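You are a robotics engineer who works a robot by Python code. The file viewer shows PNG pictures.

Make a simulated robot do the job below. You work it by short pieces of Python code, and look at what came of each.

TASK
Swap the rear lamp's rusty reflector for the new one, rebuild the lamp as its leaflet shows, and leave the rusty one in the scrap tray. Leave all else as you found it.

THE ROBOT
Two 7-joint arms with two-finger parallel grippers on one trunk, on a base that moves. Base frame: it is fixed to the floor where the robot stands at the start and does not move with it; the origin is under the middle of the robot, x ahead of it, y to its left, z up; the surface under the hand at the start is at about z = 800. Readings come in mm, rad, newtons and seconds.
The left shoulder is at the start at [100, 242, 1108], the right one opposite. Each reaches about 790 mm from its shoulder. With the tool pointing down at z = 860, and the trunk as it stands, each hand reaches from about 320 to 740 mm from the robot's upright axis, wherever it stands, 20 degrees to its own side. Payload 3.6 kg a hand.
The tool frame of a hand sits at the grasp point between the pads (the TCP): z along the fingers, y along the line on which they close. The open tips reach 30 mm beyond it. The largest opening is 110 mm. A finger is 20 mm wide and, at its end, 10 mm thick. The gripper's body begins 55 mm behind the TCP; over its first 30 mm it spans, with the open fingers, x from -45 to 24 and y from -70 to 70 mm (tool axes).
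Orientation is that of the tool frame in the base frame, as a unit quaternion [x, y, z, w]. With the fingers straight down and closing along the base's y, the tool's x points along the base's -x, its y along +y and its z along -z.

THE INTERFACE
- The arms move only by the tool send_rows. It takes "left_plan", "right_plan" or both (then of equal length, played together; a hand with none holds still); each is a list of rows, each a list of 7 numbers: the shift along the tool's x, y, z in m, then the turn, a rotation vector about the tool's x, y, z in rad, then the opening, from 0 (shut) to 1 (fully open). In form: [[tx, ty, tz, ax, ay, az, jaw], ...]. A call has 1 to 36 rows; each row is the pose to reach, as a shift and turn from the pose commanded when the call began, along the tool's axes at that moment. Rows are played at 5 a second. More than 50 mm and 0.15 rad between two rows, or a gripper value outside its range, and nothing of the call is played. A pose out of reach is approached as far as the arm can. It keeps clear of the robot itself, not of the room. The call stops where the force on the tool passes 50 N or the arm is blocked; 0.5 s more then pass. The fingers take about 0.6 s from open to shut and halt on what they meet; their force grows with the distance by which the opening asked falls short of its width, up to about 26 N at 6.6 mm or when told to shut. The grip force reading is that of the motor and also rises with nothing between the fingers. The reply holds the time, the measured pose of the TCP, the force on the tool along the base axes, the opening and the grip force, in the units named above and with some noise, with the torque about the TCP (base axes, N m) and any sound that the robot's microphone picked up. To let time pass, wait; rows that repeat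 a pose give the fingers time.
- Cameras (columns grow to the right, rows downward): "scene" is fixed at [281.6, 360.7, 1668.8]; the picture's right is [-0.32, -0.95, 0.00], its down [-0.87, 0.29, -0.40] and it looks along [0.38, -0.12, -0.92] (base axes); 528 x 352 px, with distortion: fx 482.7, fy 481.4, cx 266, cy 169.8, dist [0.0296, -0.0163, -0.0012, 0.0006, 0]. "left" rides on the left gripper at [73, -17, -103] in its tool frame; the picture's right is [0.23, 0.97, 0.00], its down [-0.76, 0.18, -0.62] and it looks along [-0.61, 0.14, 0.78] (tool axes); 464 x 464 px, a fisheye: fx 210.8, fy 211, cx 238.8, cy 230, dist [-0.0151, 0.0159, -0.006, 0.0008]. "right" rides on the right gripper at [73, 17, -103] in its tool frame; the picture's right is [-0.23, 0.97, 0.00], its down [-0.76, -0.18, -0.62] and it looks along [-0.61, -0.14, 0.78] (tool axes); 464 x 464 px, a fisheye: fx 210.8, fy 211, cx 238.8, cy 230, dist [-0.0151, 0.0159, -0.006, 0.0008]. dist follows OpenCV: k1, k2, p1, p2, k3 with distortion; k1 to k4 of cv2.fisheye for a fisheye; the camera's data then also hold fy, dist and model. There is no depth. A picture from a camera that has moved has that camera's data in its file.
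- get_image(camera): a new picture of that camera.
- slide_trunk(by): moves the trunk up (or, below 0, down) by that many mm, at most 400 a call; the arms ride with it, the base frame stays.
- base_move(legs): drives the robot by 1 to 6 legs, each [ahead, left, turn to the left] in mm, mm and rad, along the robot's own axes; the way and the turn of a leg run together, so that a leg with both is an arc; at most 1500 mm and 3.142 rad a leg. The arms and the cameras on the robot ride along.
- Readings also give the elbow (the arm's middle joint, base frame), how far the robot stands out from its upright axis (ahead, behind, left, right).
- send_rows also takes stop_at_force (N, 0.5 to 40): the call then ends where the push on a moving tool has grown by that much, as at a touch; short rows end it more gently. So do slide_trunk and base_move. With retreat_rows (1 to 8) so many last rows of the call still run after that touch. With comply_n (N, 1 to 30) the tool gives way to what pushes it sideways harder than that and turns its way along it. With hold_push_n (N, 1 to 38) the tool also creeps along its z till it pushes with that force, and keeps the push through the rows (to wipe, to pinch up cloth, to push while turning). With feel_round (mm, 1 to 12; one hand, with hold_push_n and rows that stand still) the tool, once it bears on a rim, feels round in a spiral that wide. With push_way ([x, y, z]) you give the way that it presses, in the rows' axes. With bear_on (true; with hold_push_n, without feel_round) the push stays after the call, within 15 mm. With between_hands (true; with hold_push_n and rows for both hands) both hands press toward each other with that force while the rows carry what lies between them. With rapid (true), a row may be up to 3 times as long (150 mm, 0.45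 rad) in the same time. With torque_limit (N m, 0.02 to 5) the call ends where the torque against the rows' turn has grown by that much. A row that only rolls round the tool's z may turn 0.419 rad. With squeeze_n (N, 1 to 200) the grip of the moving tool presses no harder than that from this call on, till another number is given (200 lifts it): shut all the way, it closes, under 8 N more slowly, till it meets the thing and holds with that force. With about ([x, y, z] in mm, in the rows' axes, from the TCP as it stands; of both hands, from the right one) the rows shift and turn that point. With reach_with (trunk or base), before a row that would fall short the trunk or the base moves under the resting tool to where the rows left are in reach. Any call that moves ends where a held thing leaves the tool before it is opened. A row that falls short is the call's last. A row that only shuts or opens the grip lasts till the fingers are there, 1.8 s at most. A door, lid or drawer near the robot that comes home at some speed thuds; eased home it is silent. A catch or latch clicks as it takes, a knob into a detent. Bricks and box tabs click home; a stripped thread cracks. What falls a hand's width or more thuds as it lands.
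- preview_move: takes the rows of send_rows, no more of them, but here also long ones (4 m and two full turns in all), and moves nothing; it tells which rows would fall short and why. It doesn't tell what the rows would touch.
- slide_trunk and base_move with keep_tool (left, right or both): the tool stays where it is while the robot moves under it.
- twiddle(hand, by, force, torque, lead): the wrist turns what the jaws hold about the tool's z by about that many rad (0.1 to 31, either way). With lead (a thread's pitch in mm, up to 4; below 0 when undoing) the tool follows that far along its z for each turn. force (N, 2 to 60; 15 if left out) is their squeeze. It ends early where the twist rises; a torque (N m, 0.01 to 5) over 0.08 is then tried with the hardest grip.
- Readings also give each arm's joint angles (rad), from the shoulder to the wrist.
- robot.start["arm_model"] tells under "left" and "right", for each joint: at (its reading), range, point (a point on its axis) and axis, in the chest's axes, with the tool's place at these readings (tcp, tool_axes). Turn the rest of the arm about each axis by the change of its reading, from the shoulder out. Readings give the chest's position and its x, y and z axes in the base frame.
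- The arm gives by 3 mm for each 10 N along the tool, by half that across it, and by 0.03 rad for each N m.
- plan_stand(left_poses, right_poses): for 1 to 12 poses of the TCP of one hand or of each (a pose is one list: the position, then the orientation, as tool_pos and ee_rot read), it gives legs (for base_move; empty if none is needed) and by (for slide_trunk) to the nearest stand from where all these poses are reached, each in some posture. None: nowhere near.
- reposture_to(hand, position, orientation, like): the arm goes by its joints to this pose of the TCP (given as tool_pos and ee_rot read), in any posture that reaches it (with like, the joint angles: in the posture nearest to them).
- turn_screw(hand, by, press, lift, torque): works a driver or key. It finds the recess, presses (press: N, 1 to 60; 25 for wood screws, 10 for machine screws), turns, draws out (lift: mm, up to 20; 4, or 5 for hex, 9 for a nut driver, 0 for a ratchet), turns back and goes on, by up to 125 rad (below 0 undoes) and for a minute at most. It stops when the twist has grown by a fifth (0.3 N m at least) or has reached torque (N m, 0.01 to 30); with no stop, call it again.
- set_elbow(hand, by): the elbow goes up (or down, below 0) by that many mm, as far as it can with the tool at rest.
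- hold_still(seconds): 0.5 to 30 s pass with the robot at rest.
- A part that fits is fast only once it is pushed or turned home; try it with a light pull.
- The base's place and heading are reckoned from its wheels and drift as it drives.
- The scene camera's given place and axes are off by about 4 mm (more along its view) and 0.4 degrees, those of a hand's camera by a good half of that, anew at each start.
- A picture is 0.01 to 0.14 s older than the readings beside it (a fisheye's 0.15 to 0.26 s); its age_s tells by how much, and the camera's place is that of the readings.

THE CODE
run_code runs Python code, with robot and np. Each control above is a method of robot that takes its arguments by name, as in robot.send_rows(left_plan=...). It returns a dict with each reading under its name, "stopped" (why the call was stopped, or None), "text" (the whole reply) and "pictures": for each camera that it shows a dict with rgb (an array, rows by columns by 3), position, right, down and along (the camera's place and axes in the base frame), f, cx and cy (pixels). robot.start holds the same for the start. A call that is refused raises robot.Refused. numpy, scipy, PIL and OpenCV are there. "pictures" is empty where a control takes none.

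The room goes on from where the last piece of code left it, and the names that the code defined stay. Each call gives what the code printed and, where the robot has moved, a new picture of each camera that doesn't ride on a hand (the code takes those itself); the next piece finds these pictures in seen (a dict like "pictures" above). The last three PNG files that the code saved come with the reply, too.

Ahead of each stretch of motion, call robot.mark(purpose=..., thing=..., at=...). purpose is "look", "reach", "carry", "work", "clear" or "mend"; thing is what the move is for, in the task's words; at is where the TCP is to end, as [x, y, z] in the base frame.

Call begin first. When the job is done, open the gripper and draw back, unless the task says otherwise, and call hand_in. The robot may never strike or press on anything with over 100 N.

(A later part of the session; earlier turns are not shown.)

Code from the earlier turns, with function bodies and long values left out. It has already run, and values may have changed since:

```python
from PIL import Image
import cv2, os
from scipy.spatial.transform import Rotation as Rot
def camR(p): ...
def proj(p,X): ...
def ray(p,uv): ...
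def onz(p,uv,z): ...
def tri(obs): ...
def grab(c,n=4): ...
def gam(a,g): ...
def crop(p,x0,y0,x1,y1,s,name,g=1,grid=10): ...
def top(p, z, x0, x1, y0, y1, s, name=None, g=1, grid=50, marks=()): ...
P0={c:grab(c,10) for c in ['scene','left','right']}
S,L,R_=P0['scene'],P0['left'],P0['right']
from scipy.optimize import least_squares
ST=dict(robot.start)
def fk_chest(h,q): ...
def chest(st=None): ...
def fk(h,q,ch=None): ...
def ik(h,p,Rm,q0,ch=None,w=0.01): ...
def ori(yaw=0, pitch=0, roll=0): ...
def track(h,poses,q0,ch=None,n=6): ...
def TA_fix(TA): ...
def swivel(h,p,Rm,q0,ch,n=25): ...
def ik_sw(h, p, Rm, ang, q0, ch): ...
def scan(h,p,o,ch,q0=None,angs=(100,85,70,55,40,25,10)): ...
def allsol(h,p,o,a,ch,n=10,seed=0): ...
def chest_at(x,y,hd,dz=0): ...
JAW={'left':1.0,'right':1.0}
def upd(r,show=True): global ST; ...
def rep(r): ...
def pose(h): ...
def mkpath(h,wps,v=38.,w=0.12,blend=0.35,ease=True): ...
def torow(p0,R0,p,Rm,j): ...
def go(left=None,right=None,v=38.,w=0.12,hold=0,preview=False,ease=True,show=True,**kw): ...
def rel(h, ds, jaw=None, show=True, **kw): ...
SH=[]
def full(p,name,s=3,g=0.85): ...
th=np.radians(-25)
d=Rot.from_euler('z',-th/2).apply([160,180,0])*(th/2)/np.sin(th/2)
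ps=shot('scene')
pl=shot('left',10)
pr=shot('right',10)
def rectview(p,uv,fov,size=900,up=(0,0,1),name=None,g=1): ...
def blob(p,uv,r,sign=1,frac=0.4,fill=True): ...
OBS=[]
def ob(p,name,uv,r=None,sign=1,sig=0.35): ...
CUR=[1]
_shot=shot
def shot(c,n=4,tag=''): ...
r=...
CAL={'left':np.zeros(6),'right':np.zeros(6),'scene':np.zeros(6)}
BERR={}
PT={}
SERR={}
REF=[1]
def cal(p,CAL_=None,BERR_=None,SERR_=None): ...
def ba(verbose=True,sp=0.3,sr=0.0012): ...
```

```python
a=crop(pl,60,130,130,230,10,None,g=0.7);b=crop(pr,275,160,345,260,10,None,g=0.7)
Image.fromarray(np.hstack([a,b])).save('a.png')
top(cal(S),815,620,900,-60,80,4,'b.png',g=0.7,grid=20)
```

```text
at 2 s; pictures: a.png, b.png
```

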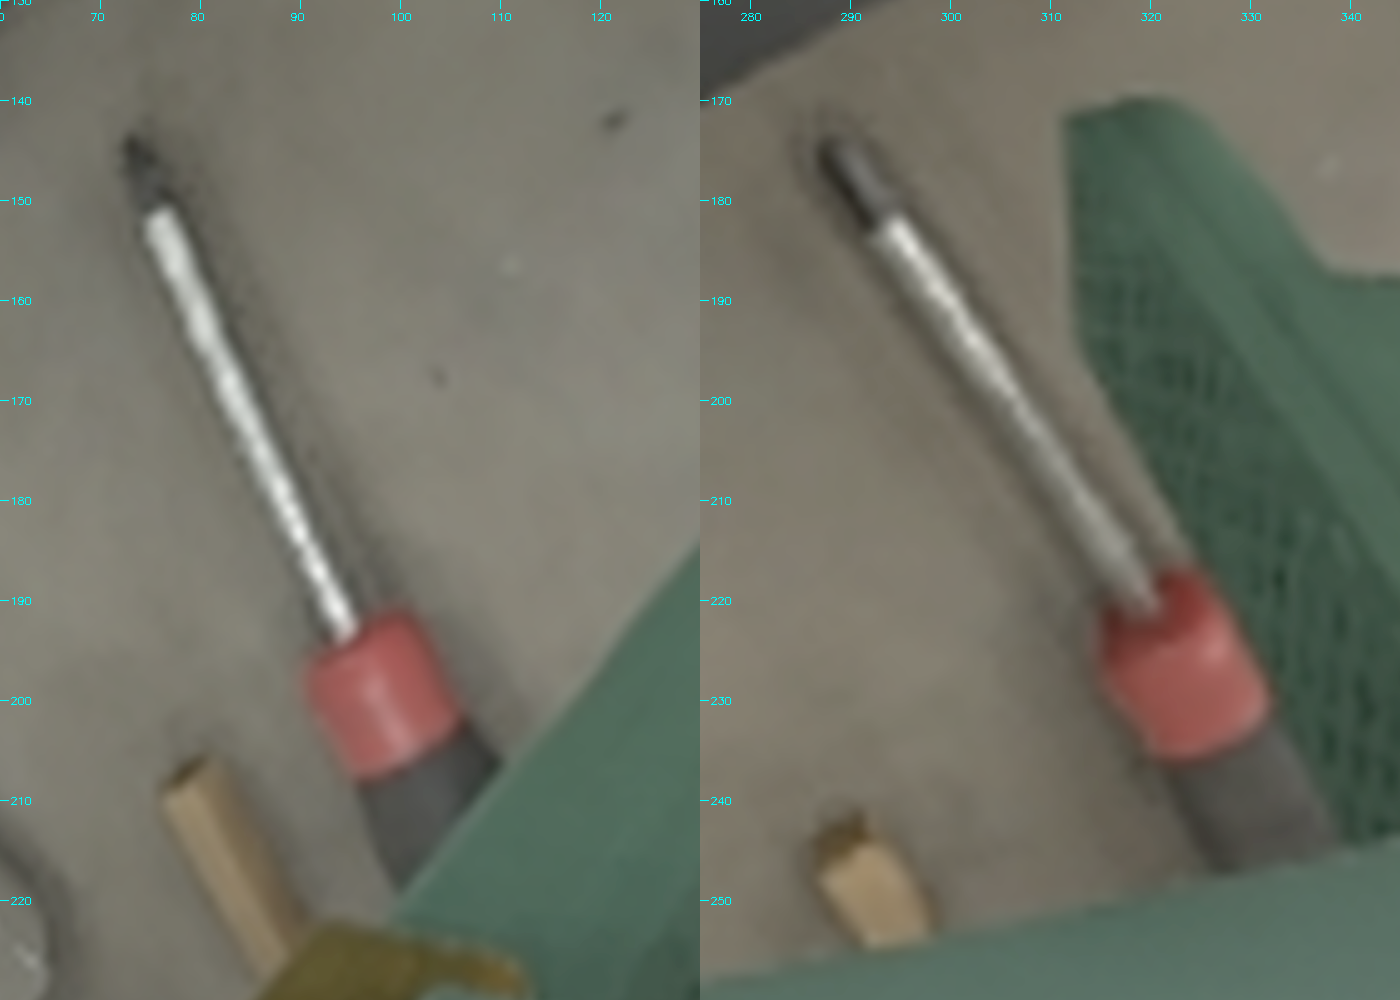

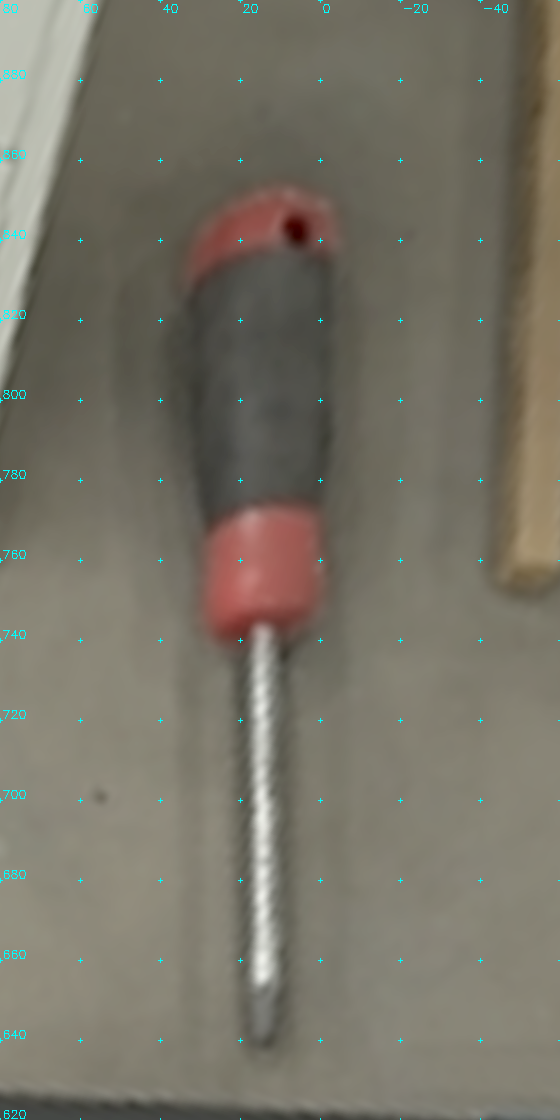

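```python
print('tip',tri([(cal(pl),(73.2,143.6)),(cal(pr),(288,174)),(cal(S),(372.2,129))]))
print('dark/bright',tri([(cal(pl),(76,151)),(cal(pr),(294,182.3)),(cal(S),(369.3,122.7))]))
print('base',tri([(cal(pl),(95,194.2)),(cal(pr),(319.3,220.8)),(cal(S),(352.3,86.8))]))
print('collar mid',tri([(cal(pl),(98.4,199.3)),(cal(pr),(323.3,226.3)),(cal(S),(350,81.5))]))
print('rail end',tri([(cal(pl),(79.3,208.3)),(cal(pr),(290,245.5)),(cal(S),(379.5,71))]))
go(left=[([756,15,885],ori(0,0),0.55)],preview=True)
```

```text
tip (array([643.2,  10.2, 804.1]), [[0.0, 0.2], [0.3, -0.0], [0.2, 0.2]])
dark/bright (array([658.1,  10.8, 806. ]), [[-0.1, 0.4], [0.0, -0.5], [0.1, -0.0]])
base (array([745.6,  11.8, 809.9]), [[0.3, -0.5], [0.3, 0.4], [0.4, -0.1]])
collar mid (array([758.1,  13. , 811.5]), [[-0.1, 0.3], [-0.0, -0.2], [0.0, 0.1]])
rail end (array([764.7, -57.6, 806. ]), [[-0.1, 0.6], [-0.1, 0.0], [-0.1, 0.6]])
10 rows; every row is in reach
at 2 s; pictures: scene
```

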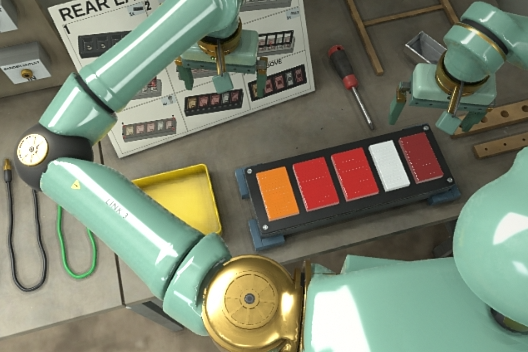

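```python
robot.mark(purpose='reach',thing='screwdriver',at=[762,12.5,833])
RG=ori(1,4.5)
r=go(left=[([748,70,960],ori(-4,3),0.6),([758,12.5,885],RG,0.5)])
pl2=shot('left'); full(pl2,'a.png')
print(proj(cal(pl2),[[643.2,10.2,804.1],[745.6,11.8,809.9],PT['s1'],PT['s2'],PT['s3']]))
```

```text
stopped: None t 5.5
  left [756.2, 12.6, 886.0] F [0.8, -0.4, 0.0] T [-0.01, 0.0, 0.01] w 55.2 0.0 q [1.62, 0.29, -1.38, 1.24, 1.95, -2.0, 2.03] elb [653.1, 287.5, 1062.1]
  right [564.7, -20.3, 980.3] F [0.0, 0.4, -1.1] T [-0.01, -0.01, 0.0] w 110.0 0.0 q [2.02, 0.26, -1.62, 1.76, -1.95, 1.87, -2.24] elb [399.0, -257.4, 1175.5]
  > left joints allow a turn about the tool's z of: [5.236, -1.047]
[[274.47035959  43.50295187]
 [243.14038614 154.69490114]
 [408.33456718 126.77672246]
 [356.2619783  120.71052597]
 [293.68701689 126.13583011]]
at 6 s; pictures: scene, a.png
```

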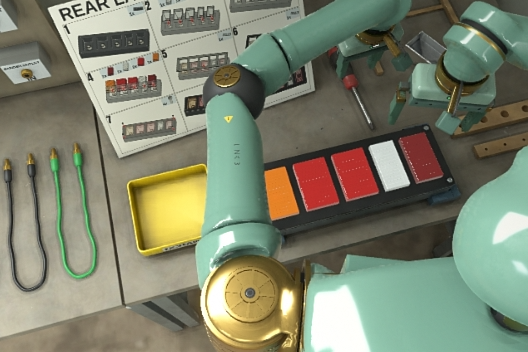

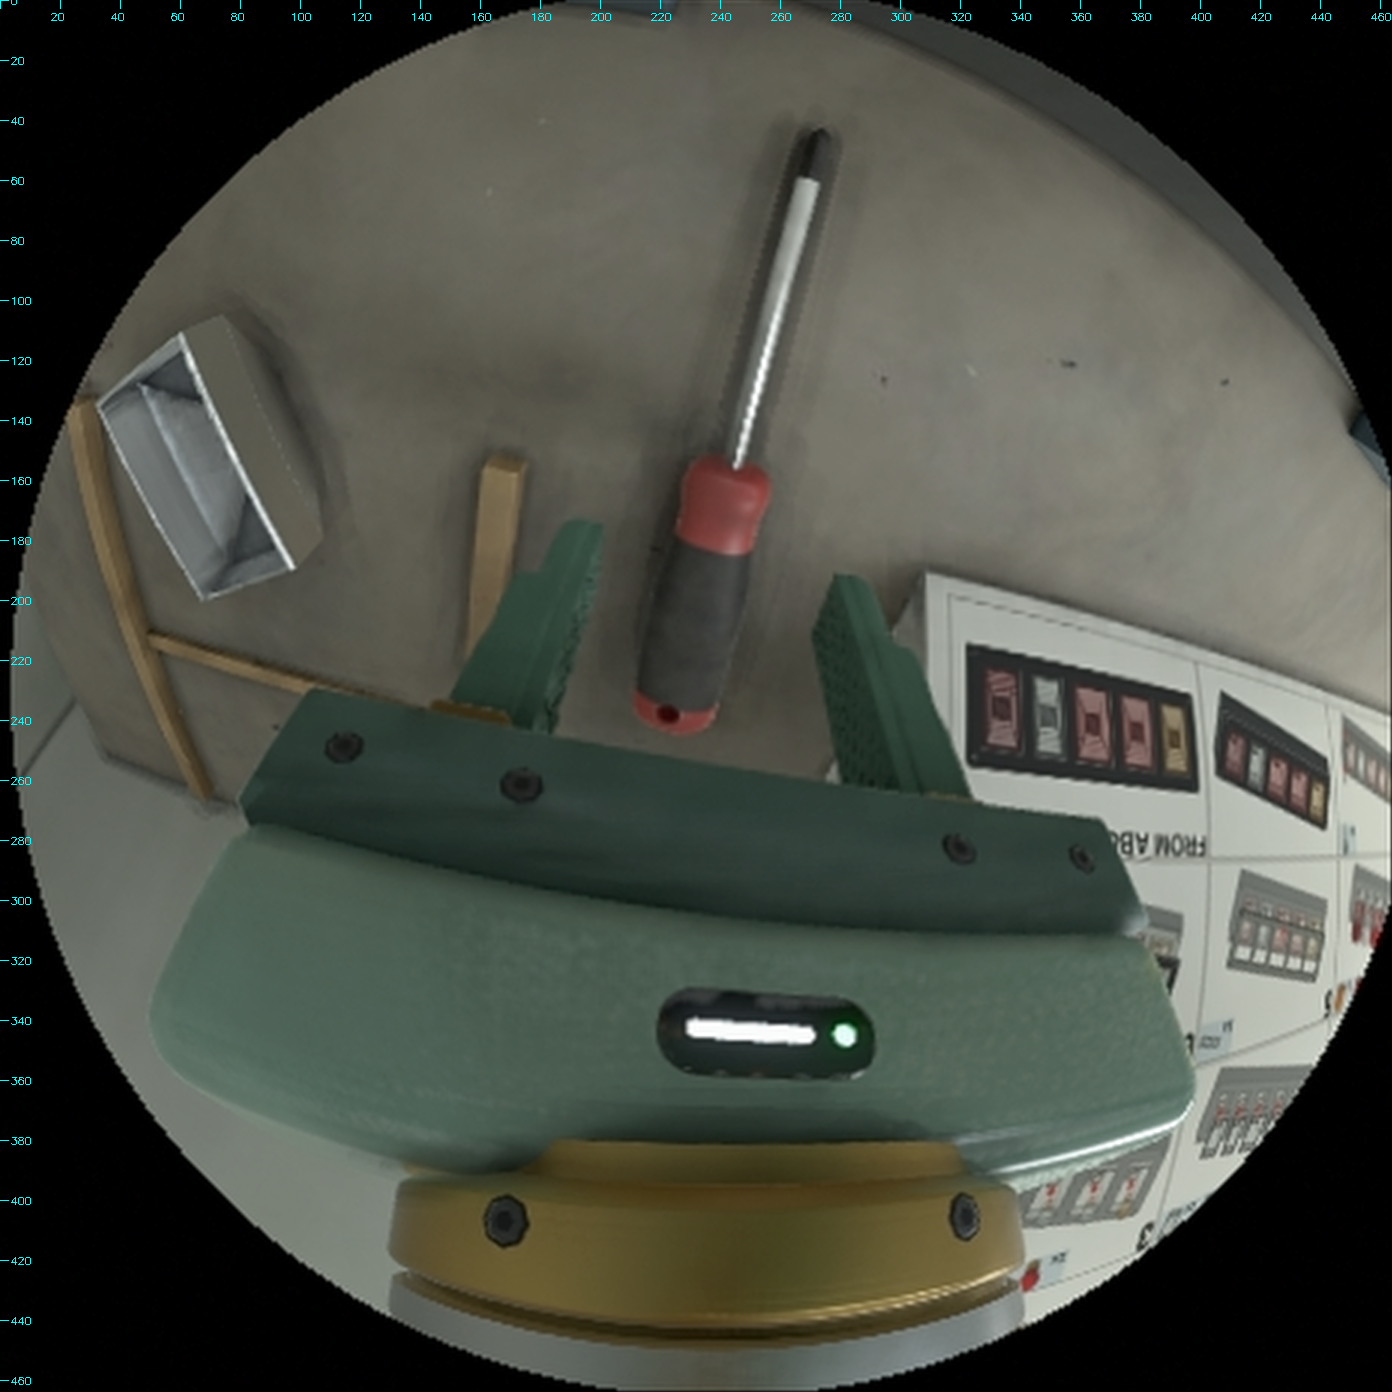

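```python
for n,uv in [('s1',(408.3,127)),('s2',(356,121.3)),('s3',(294.5,126.5))]: ob(pl2,n,uv,4,-1)
for p,uv in [(pl,(73.2,143.6)),(pr,(288,174)),(S,(372.2,129)),(pl2,(274,42.7))]: ob(p,'tip0',uv,sig=0.7)
for p,uv in [(pl,(76,151)),(pr,(294,182.3)),(S,(369.3,122.7)),(pl2,(269.3,59.7))]: ob(p,'tip1',uv,sig=0.7)
for n,a,b,d in [('r1',(405,44.3),(42.3,251.5),(98,189.7)),('r2',(437,68.7),(24.6,227.6),(60.5,110.5)),('r3',(453,54),(17.8,230.5),(32,135)),('r4',(421.7,30.6),(34.3,253),(68,200))]:
    ob(S,n,a,sig=.7);ob(L,n,b,sig=.7);ob(pl2,n,d,sig=.7)
ba()
print('base',tri([(cal(pl),(95,194.2)),(cal(pr),(319.3,220.8)),(cal(pl2),(245.3,155))]))
print('butt',tri([(cal(pl2),(224.3,238)),(cal(S),(335.3,49.5))]))
crop(pl2,170,140,300,260,10,'a.png',g=0.7)
```

```text
left [ 0.29  1.34 -2.94] [-1.9 -0.7 -3.3]
right [ 0.58 -0.65  2.78] [ 1.1 -0.5  1.1]
scene [-0.29  2.78  1.1 ] [-5.4  4.6 -1. ]
base {0: array([-1.4,  2.1,  0. ])} cost 10.5 66
FL [614.  278.4 854.4] [1.6 1.4 2.2]
FR [593.7 -65.8 854.4] [1.7 1.5 2.3]
NL [504.6 285.  853. ] [1.9 1.6 2.5]
NR [483.6 -59.1 855.6] [1.8 1.6 2.3]
b1 [ 593.3 -156.4  816.4] [2.5 2.8 4.1]
h1 [ 531.2 -179.3  810.7] [2.  3.4 4.8]
h2 [ 529.2 -220.2  809.4] [2.  2.7 3.4]
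h3 [ 527.  -260.   809.5] [2.  2.9 3.4]
h4 [ 524.3 -298.8  810.6] [2.1 3.9 3.8]
r1 [ 789.9 -117.3  842.5] [3.7 3.4 4.6]
r2 [ 712.9 -151.2  843.5] [1.9 2.9 3.4]
r3 [ 736.  -199.8  842.9] [2.1 3.3 3.3]
r4 [ 810.8 -164.6  842.8] [3.7 3.8 4.1]
s1 [655.1 168.2 799.2] [1.5 1.4 1.9]
s2 [680.1 105.2 799.1] [1.5 1.4 2. ]
s3 [708.9  50.  799.7] [1.4 1.3 2. ]
tip0 [642.8  10.  804.5] [1.6 1.4 2.3]
tip1 [658.3  10.4 805.7] [1.6 1.4 2.3]
wFL [589.8  52.6 862.6] [1.8 1.5 2.4]
wFR [587.3   8.7 862.9] [1.8 1.5 2.5]
base (array([744.9,  12.7, 811.3]), [[0.0, -0.7], [0.7, 0.3], [-1.3, -0.1]])
butt (array([837.9,  16.1, 822.7]), [[0.7, -1.0], [0.2, -0.7]])
at 6 s; pictures: a.png
```

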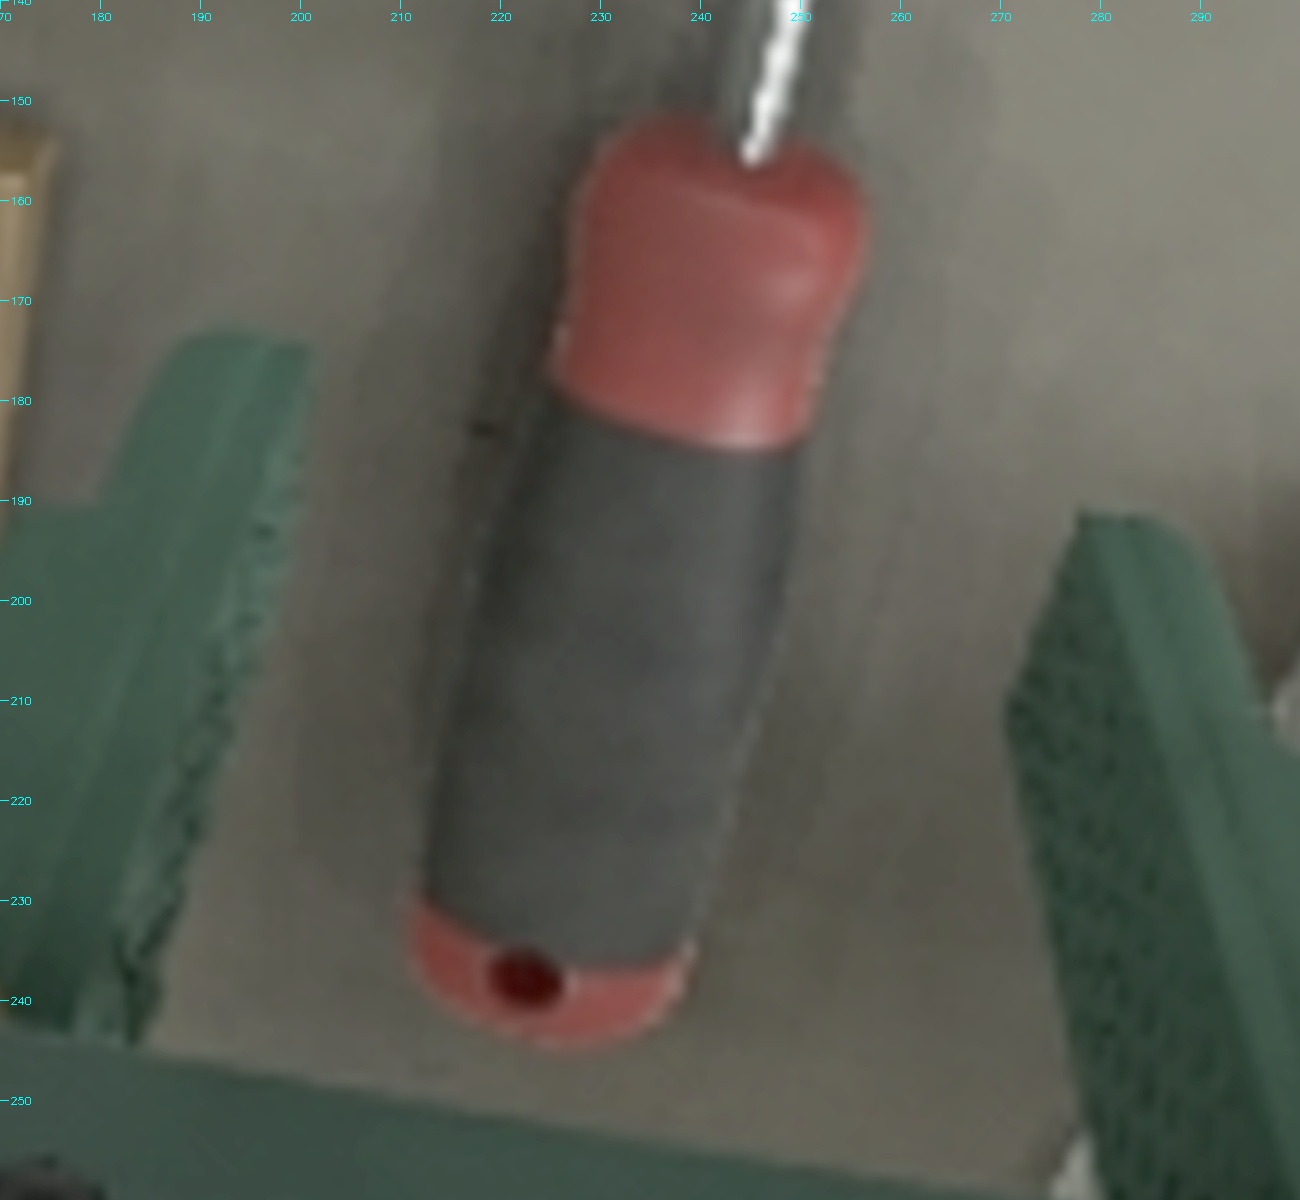

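```python
print(onz(cal(pl2),(241.6,166),812),onz(cal(pl2),(231,205),816))
RG=ori(1,4.0)
r=go(left=[([761.5,12.3,833],RG,0.42)],v=25)
robot.mark(purpose='reach',thing='screwdriver',at=[761.5,12.3,833])
r=rel('left',[[0,0,0]],jaw=0)
GRIP0=pose('left'); print(GRIP0)
pl3=shot('left'); full(pl3,'a.png')
```

```text
[755.81861521  13.36233344 812.        ] [798.51269662  13.55457921 816.        ]
stopped: None t 7.0
  left [762.6, 11.3, 833.0] F [0.5, 0.4, -0.6] T [0.0, 0.0, 0.02] w 46.0 0.1 q [1.52, 0.27, -1.38, 1.16, 1.83, -1.9, 1.93] elb [641.9, 279.1, 1028.3]
  right [564.6, -20.3, 980.4] F [-0.9, 0.2, -0.6] T [0.0, -0.01, -0.04] w 110.0 0.0 q [2.02, 0.26, -1.62, 1.76, -1.95, 1.87, -2.24] elb [399.0, -257.4, 1175.5]
  > left joints allow a turn about the tool's z of: [4.887, -1.047]
stopped: None t 7.8
  left [762.5, 11.4, 832.9] F [-0.1, -0.8, 0.0] T [0.0, -0.01, 0.03] w 26.6 26.6 q [1.52, 0.27, -1.38, 1.17, 1.82, -1.9, 1.93] elb [643.9, 280.0, 1030.5]
  right [564.7, -20.3, 980.3] F [0.7, -0.2, 0.5] T [0.01, -0.02, 0.02] w 110.0 0.1 q [2.02, 0.26, -1.62, 1.76, -1.95, 1.87, -2.24] elb [399.0, -257.4, 1175.5]
  > left joints allow a turn about the tool's z of: [4.887, -1.047]
(array([762.5,  11.4, 832.9]), array([[-0.9972443 , -0.01813721,  0.07193646],
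       [-0.01784903,  0.99982989,  0.00464687],
       [-0.0720085 ,  0.00335007, -0.99739839]]))
at 8 s; pictures: scene, a.png
```

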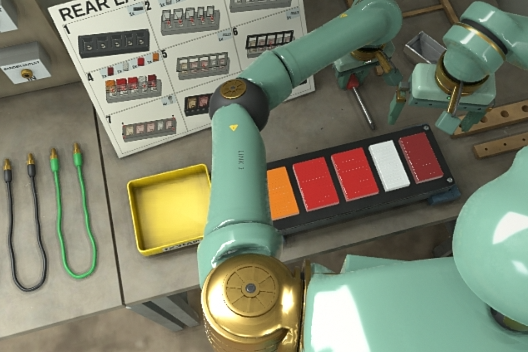

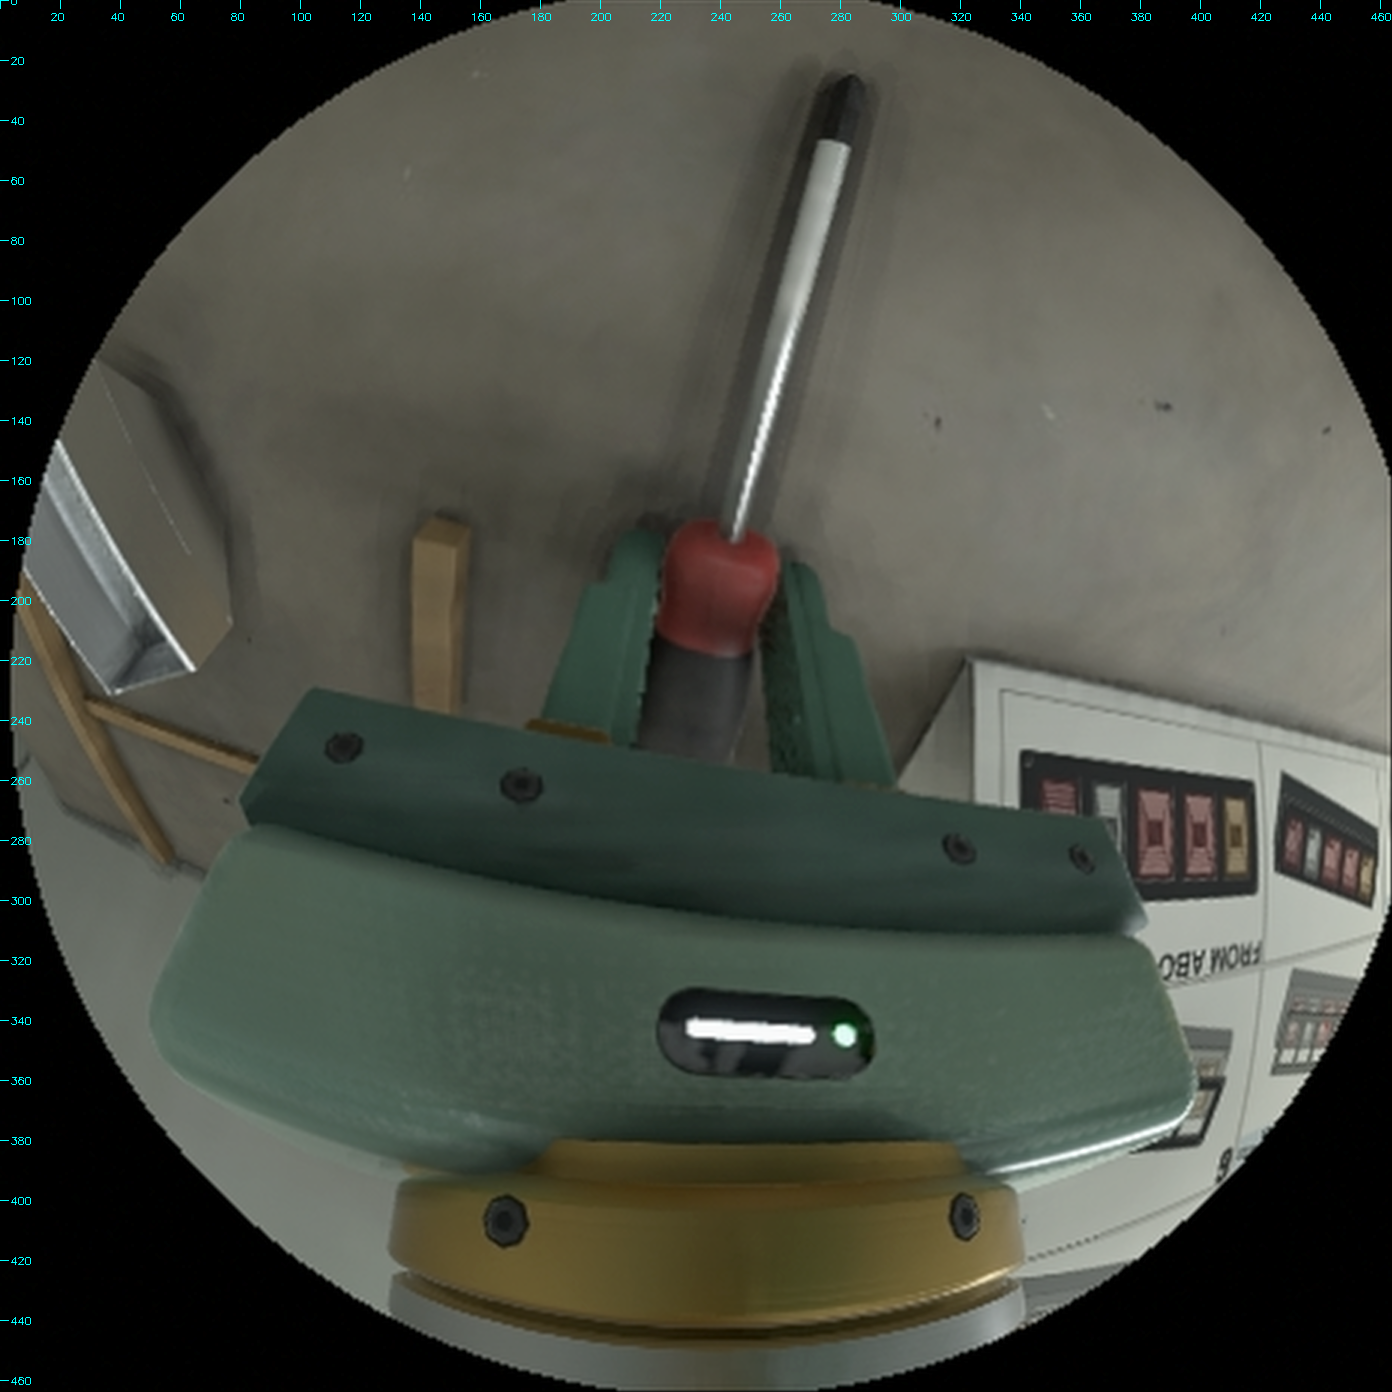

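```python
for n,uv in [('s1',(442.3,143.3)),('s2',(387.7,135.3)),('s3',(312.5,141))]: ob(pl3,n,uv,4,-1)
def body(p,Rm=None):
    x,y,hd=ST['robot x, y, heading']; Q=Rot.from_rotvec([0,0,hd]).as_matrix()
    return (Q@np.array(p,float)+[x,y,0]) if Rm is None else (Q@np.array(p,float)+[x,y,0],Q@Rm)
p1,R1=body([470,260,1040],ori(-55,25))
print(p1)
wps=[([760,14,885],GRIP0[1]),([745,90,950],ori(-15,6)),(p1,R1)]
track('left',[(w[0],w[1]) for w in wps],ST['left_joint angles'])
go(left=wps,preview=True)
```

```text
[ 693.24044499  218.06619735 1040.        ]
left [760, 14, 885] err 0.0 0.0 q [ 1.62  0.29 -1.37  1.22  1.95 -2.    2.02] elbow [ 653.  287. 1059.]
left [745, 90, 950] err 0.0 0.0 q [ 1.7   0.57 -1.33  1.61  2.13 -2.13  1.91] elbow [ 663.  373. 1087.]
left [ 693.24044499  218.06619735 1040.        ] err 0.0 0.0 q [ 1.43  1.11 -0.75  2.1   2.35 -2.    0.66] elbow [ 604.  539. 1071.]
16 rows; every row is in reach
at 8 s; pictures: scene
```

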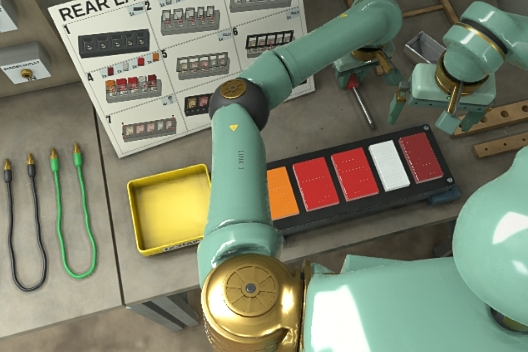

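```python
robot.mark(purpose='carry',thing='screwdriver',at=p1.round().tolist())
r=go(left=wps)
def drive_to(x,y,hd,**kw):
    x0,y0,h0=ST['robot x, y, heading']; th=np.radians(hd)-h0
    d=Rot.from_rotvec([0,0,-(h0+th/2)]).apply([x-x0,y-y0,0])/np.sinc(th/2/np.pi)
    r=upd(robot.base_move(legs=[[d[0],d[1],th]],**kw)); CUR[0]=max(p['stand'] for p in SH)+1; print(r['robot x, y, heading']); return r
if not r['stopped']:
    pl4=shot('left'); pr4=shot('right')
    robot.mark(purpose='carry',thing='screwdriver',at=[600,510,1040])
    drive_to(130,250,0)
    pl5=shot('left'); pr5=shot('right'); full(pl4,'a.png');full(pl5,'b.png');full(pr5,'c.png')
```

```text
stopped: None t 11.3
  left [692.7, 220.0, 1040.4] F [0.8, -0.9, -1.4] T [-0.02, -0.01, 0.02] w 26.4 25.4 q [1.42, 1.12, -0.74, 2.1, 2.35, -2.01, 0.65] elb [602.0, 540.7, 1070.2]
  right [564.6, -20.2, 980.3] F [0.0, -0.6, 0.1] T [0.01, 0.0, 0.01] w 110.0 0.1 q [2.02, 0.26, -1.62, 1.76, -1.95, 1.87, -2.24] elb [399.0, -257.4, 1175.5]
  > left joints allow a turn about the tool's z of: [4.189, -2.443]
stopped: None t 13.0
  left [600.1, 511.9, 1040.2] F [0.6, 0.0, -0.3] T [0.03, 0.0, -0.02] w 26.4 26.5 q [1.42, 1.11, -0.74, 2.1, 2.35, -2.01, 0.65] elb [382.7, 760.6, 1071.0]
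  right [584.9, 239.8, 980.6] F [0.4, 0.3, 0.0] T [0.01, 0.01, -0.04] w 110.0 0.1 q [2.02, 0.26, -1.62, 1.76, -1.95, 1.87, -2.24] elb [533.8, -47.2, 1174.9]
[127.4, 249.0, 0.0]
at 13 s; pictures: scene, a.png, b.png, c.png
```

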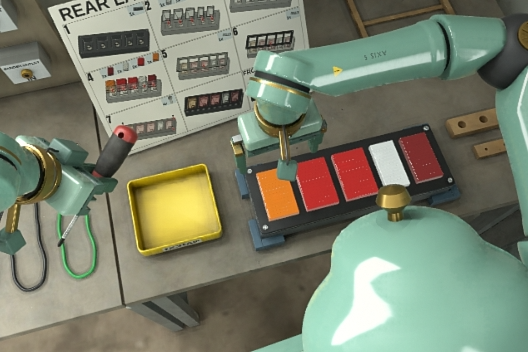

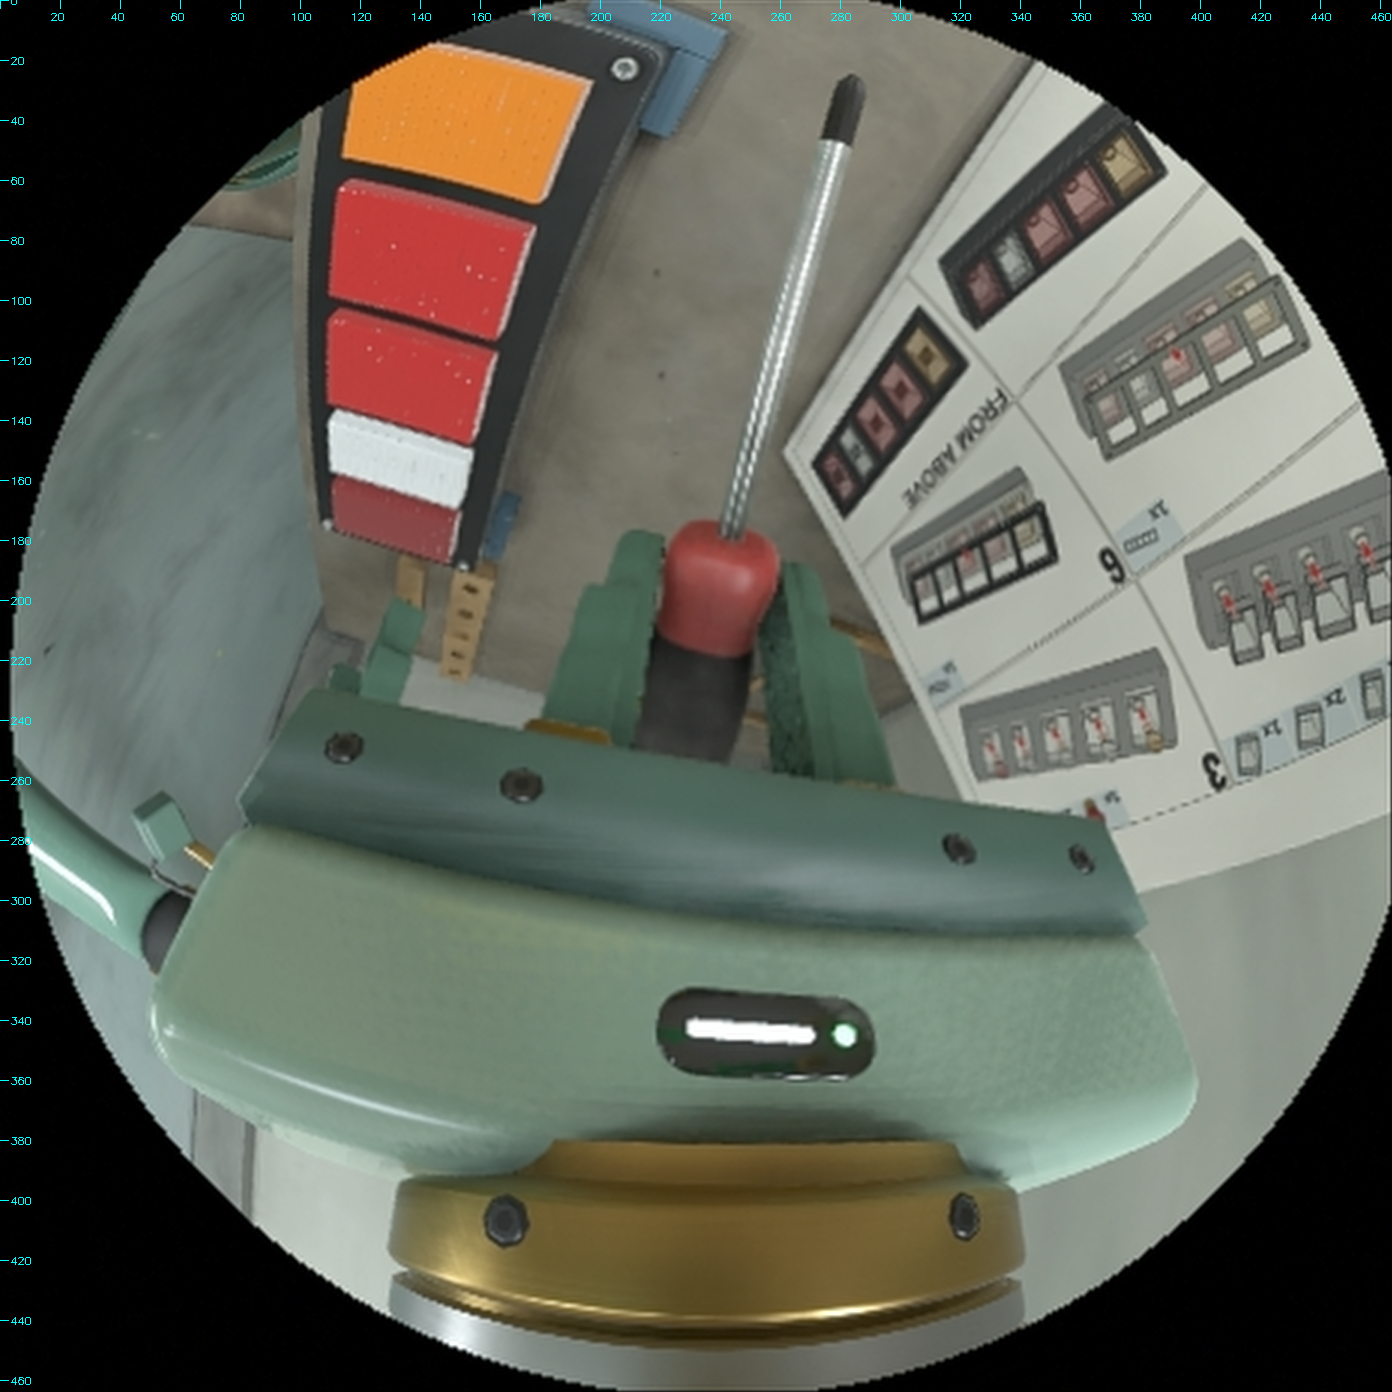

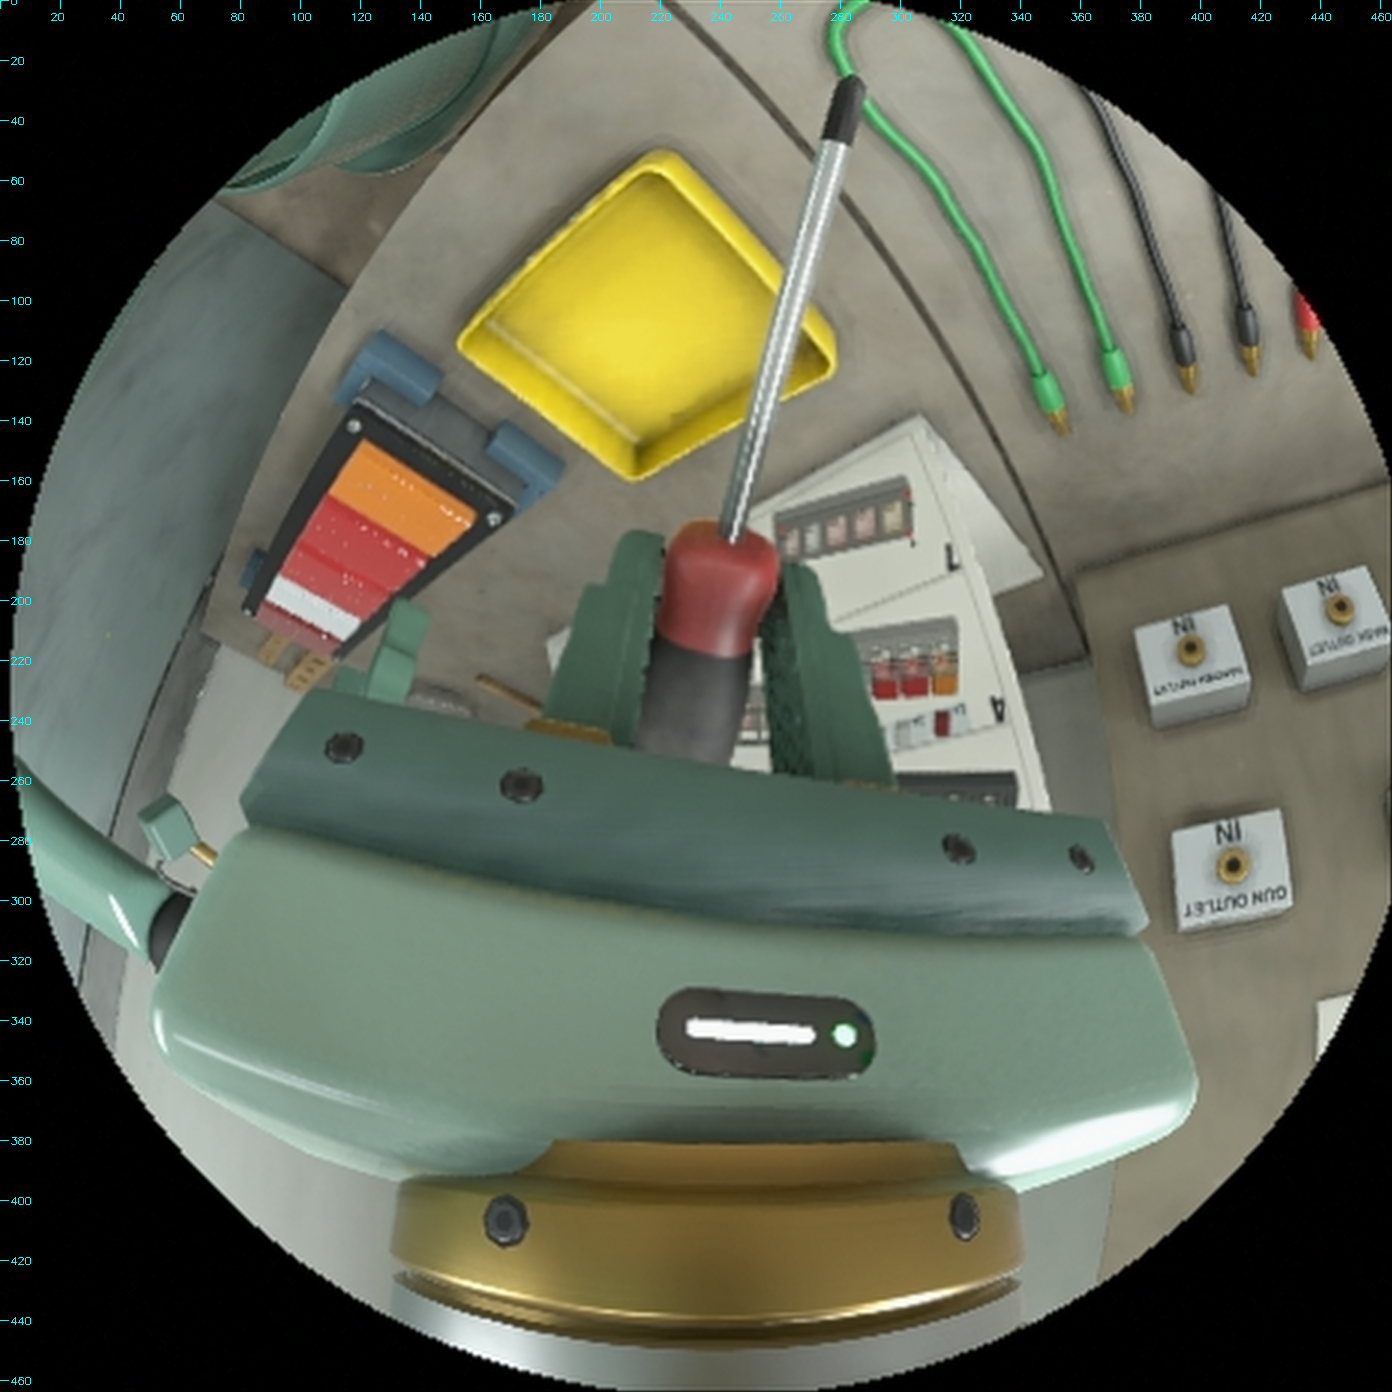

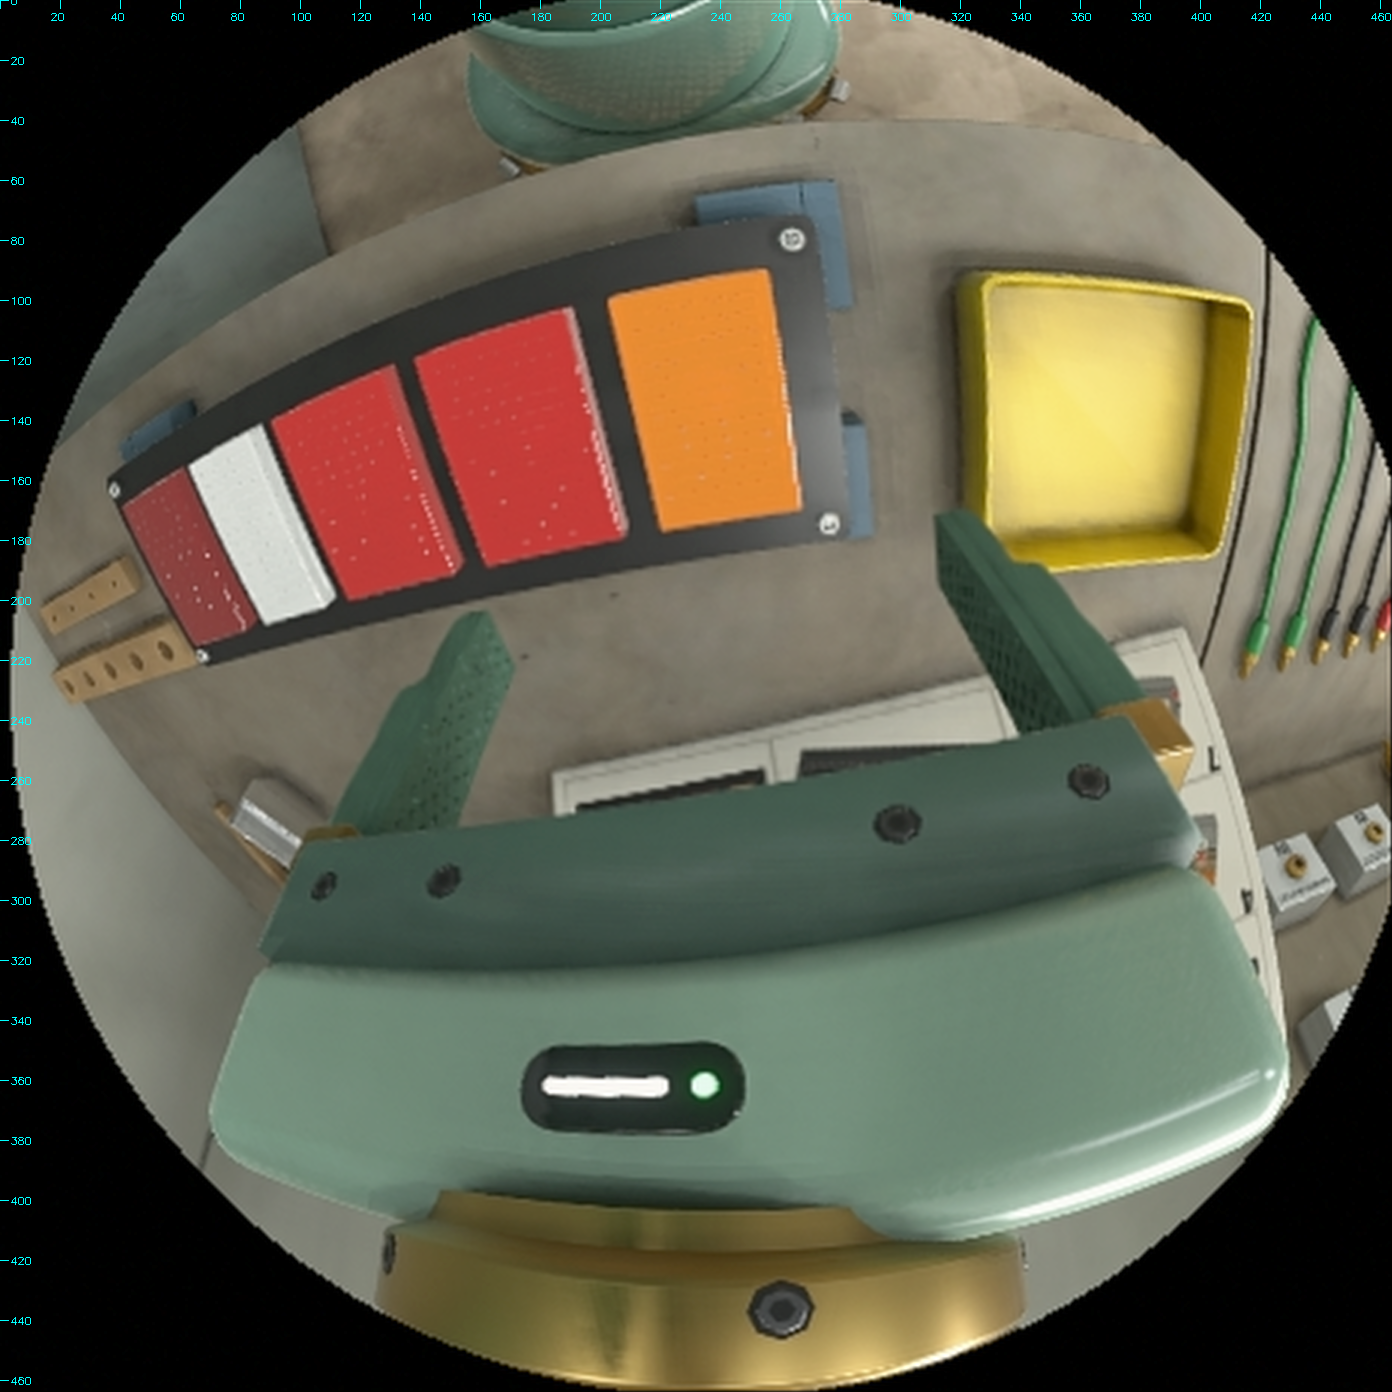

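```python
ob(pl4,'FL',(208,22.7),7);ob(pl4,'FR',(154.7,188.7),3,sig=.5);ob(pl4,'NR',(109,175),sig=.7)
for n,uv in [('s1',(218.7,91)),('s2',(220.5,125))]: ob(pl4,n,uv,3,-1)
ob(pl5,'NL',(118,142),4.5);ob(pl5,'FL',(164.7,173),4.5);ob(pl5,'NR',(83,204),sig=.8)
ob(pr5,'NL',(264,79.7),7);ob(pr5,'FL',(276.3,174.7),6);ob(pr5,'NR',(38,163.3),3.5);ob(pr5,'FR',(67.5,218.7),3.5)
for n,uv in [('s1',(205,198.3)),('s2',(174.7,219)),('h1',(38.3,194.3)),('h2',(30.5,198.7)),('h3',(24,202.7)),('h4',(18.3,206.3))]: ob(pr5,n,uv,2.5,-1,0.5)
ob(pr5,'b1',(55.3,216.5),sig=.7)
REF[0]=2; ba()
rectview(pl4,(400,215),50,1300,name='a.png'); rectview(pl4,(385,120),40,1200,name='b.png'); rectview(pl5,(145,150),28,1200,name='c.png',g=0.55)
```

```text
left [ 0.99  0.62 -2.57] [-2.3  0.3 -2.7]
right [ 1.13 -1.97  2.41] [ 0.9 -1.8  0.9]
scene [-1.61  2.18  0.95] [-5.6  5.9 -0.8]
base {0: array([-0.1,  1. , -0.8]), 1: array([ 1.3, -1.6,  2. ])} cost 21.2 88
FL [615.1 278.2 853.5] [0.8 1.  1.7]
FR [594.4 -66.5 853.3] [1.3 1.7 1.8]
NL [505.3 284.9 852.8] [0.8 1.1 1.7]
NR [484.3 -60.2 853.5] [1.3 1.8 1.8]
b1 [ 594.7 -158.4  813.6] [1.9 2.6 2.9]
h1 [ 532.5 -182.2  807. ] [1.6 2.7 2.9]
h2 [ 530.2 -222.8  806.5] [1.7 2.6 2.6]
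h3 [ 528.2 -263.2  806.3] [1.9 2.9 2.7]
h4 [ 525.7 -303.6  806.4] [2.  3.7 3. ]
r1 [ 791.8 -118.5  840.7] [3.6 3.6 4.4]
r2 [ 714.6 -153.   841.4] [1.8 3.1 3.1]
r3 [ 738.  -201.9  840.7] [2.1 3.5 3. ]
r4 [ 813.  -166.2  840.8] [3.7 4.  3.9]
s1 [655.8 167.9 798. ] [0.8 1.2 1.6]
s2 [681.  104.8 798. ] [0.9 1.3 1.6]
s3 [709.9  49.4 798.3] [1.  1.4 1.7]
tip0 [643.8   9.3 803.1] [1.1 1.5 2. ]
tip1 [659.4   9.8 804.4] [1.1 1.5 2.1]
wFL [590.7  52.2 861.4] [1.4 1.5 2.1]
wFR [588.2   8.2 861.5] [1.5 1.6 2.2]
at 13 s; pictures: a.png, b.png, c.png
```

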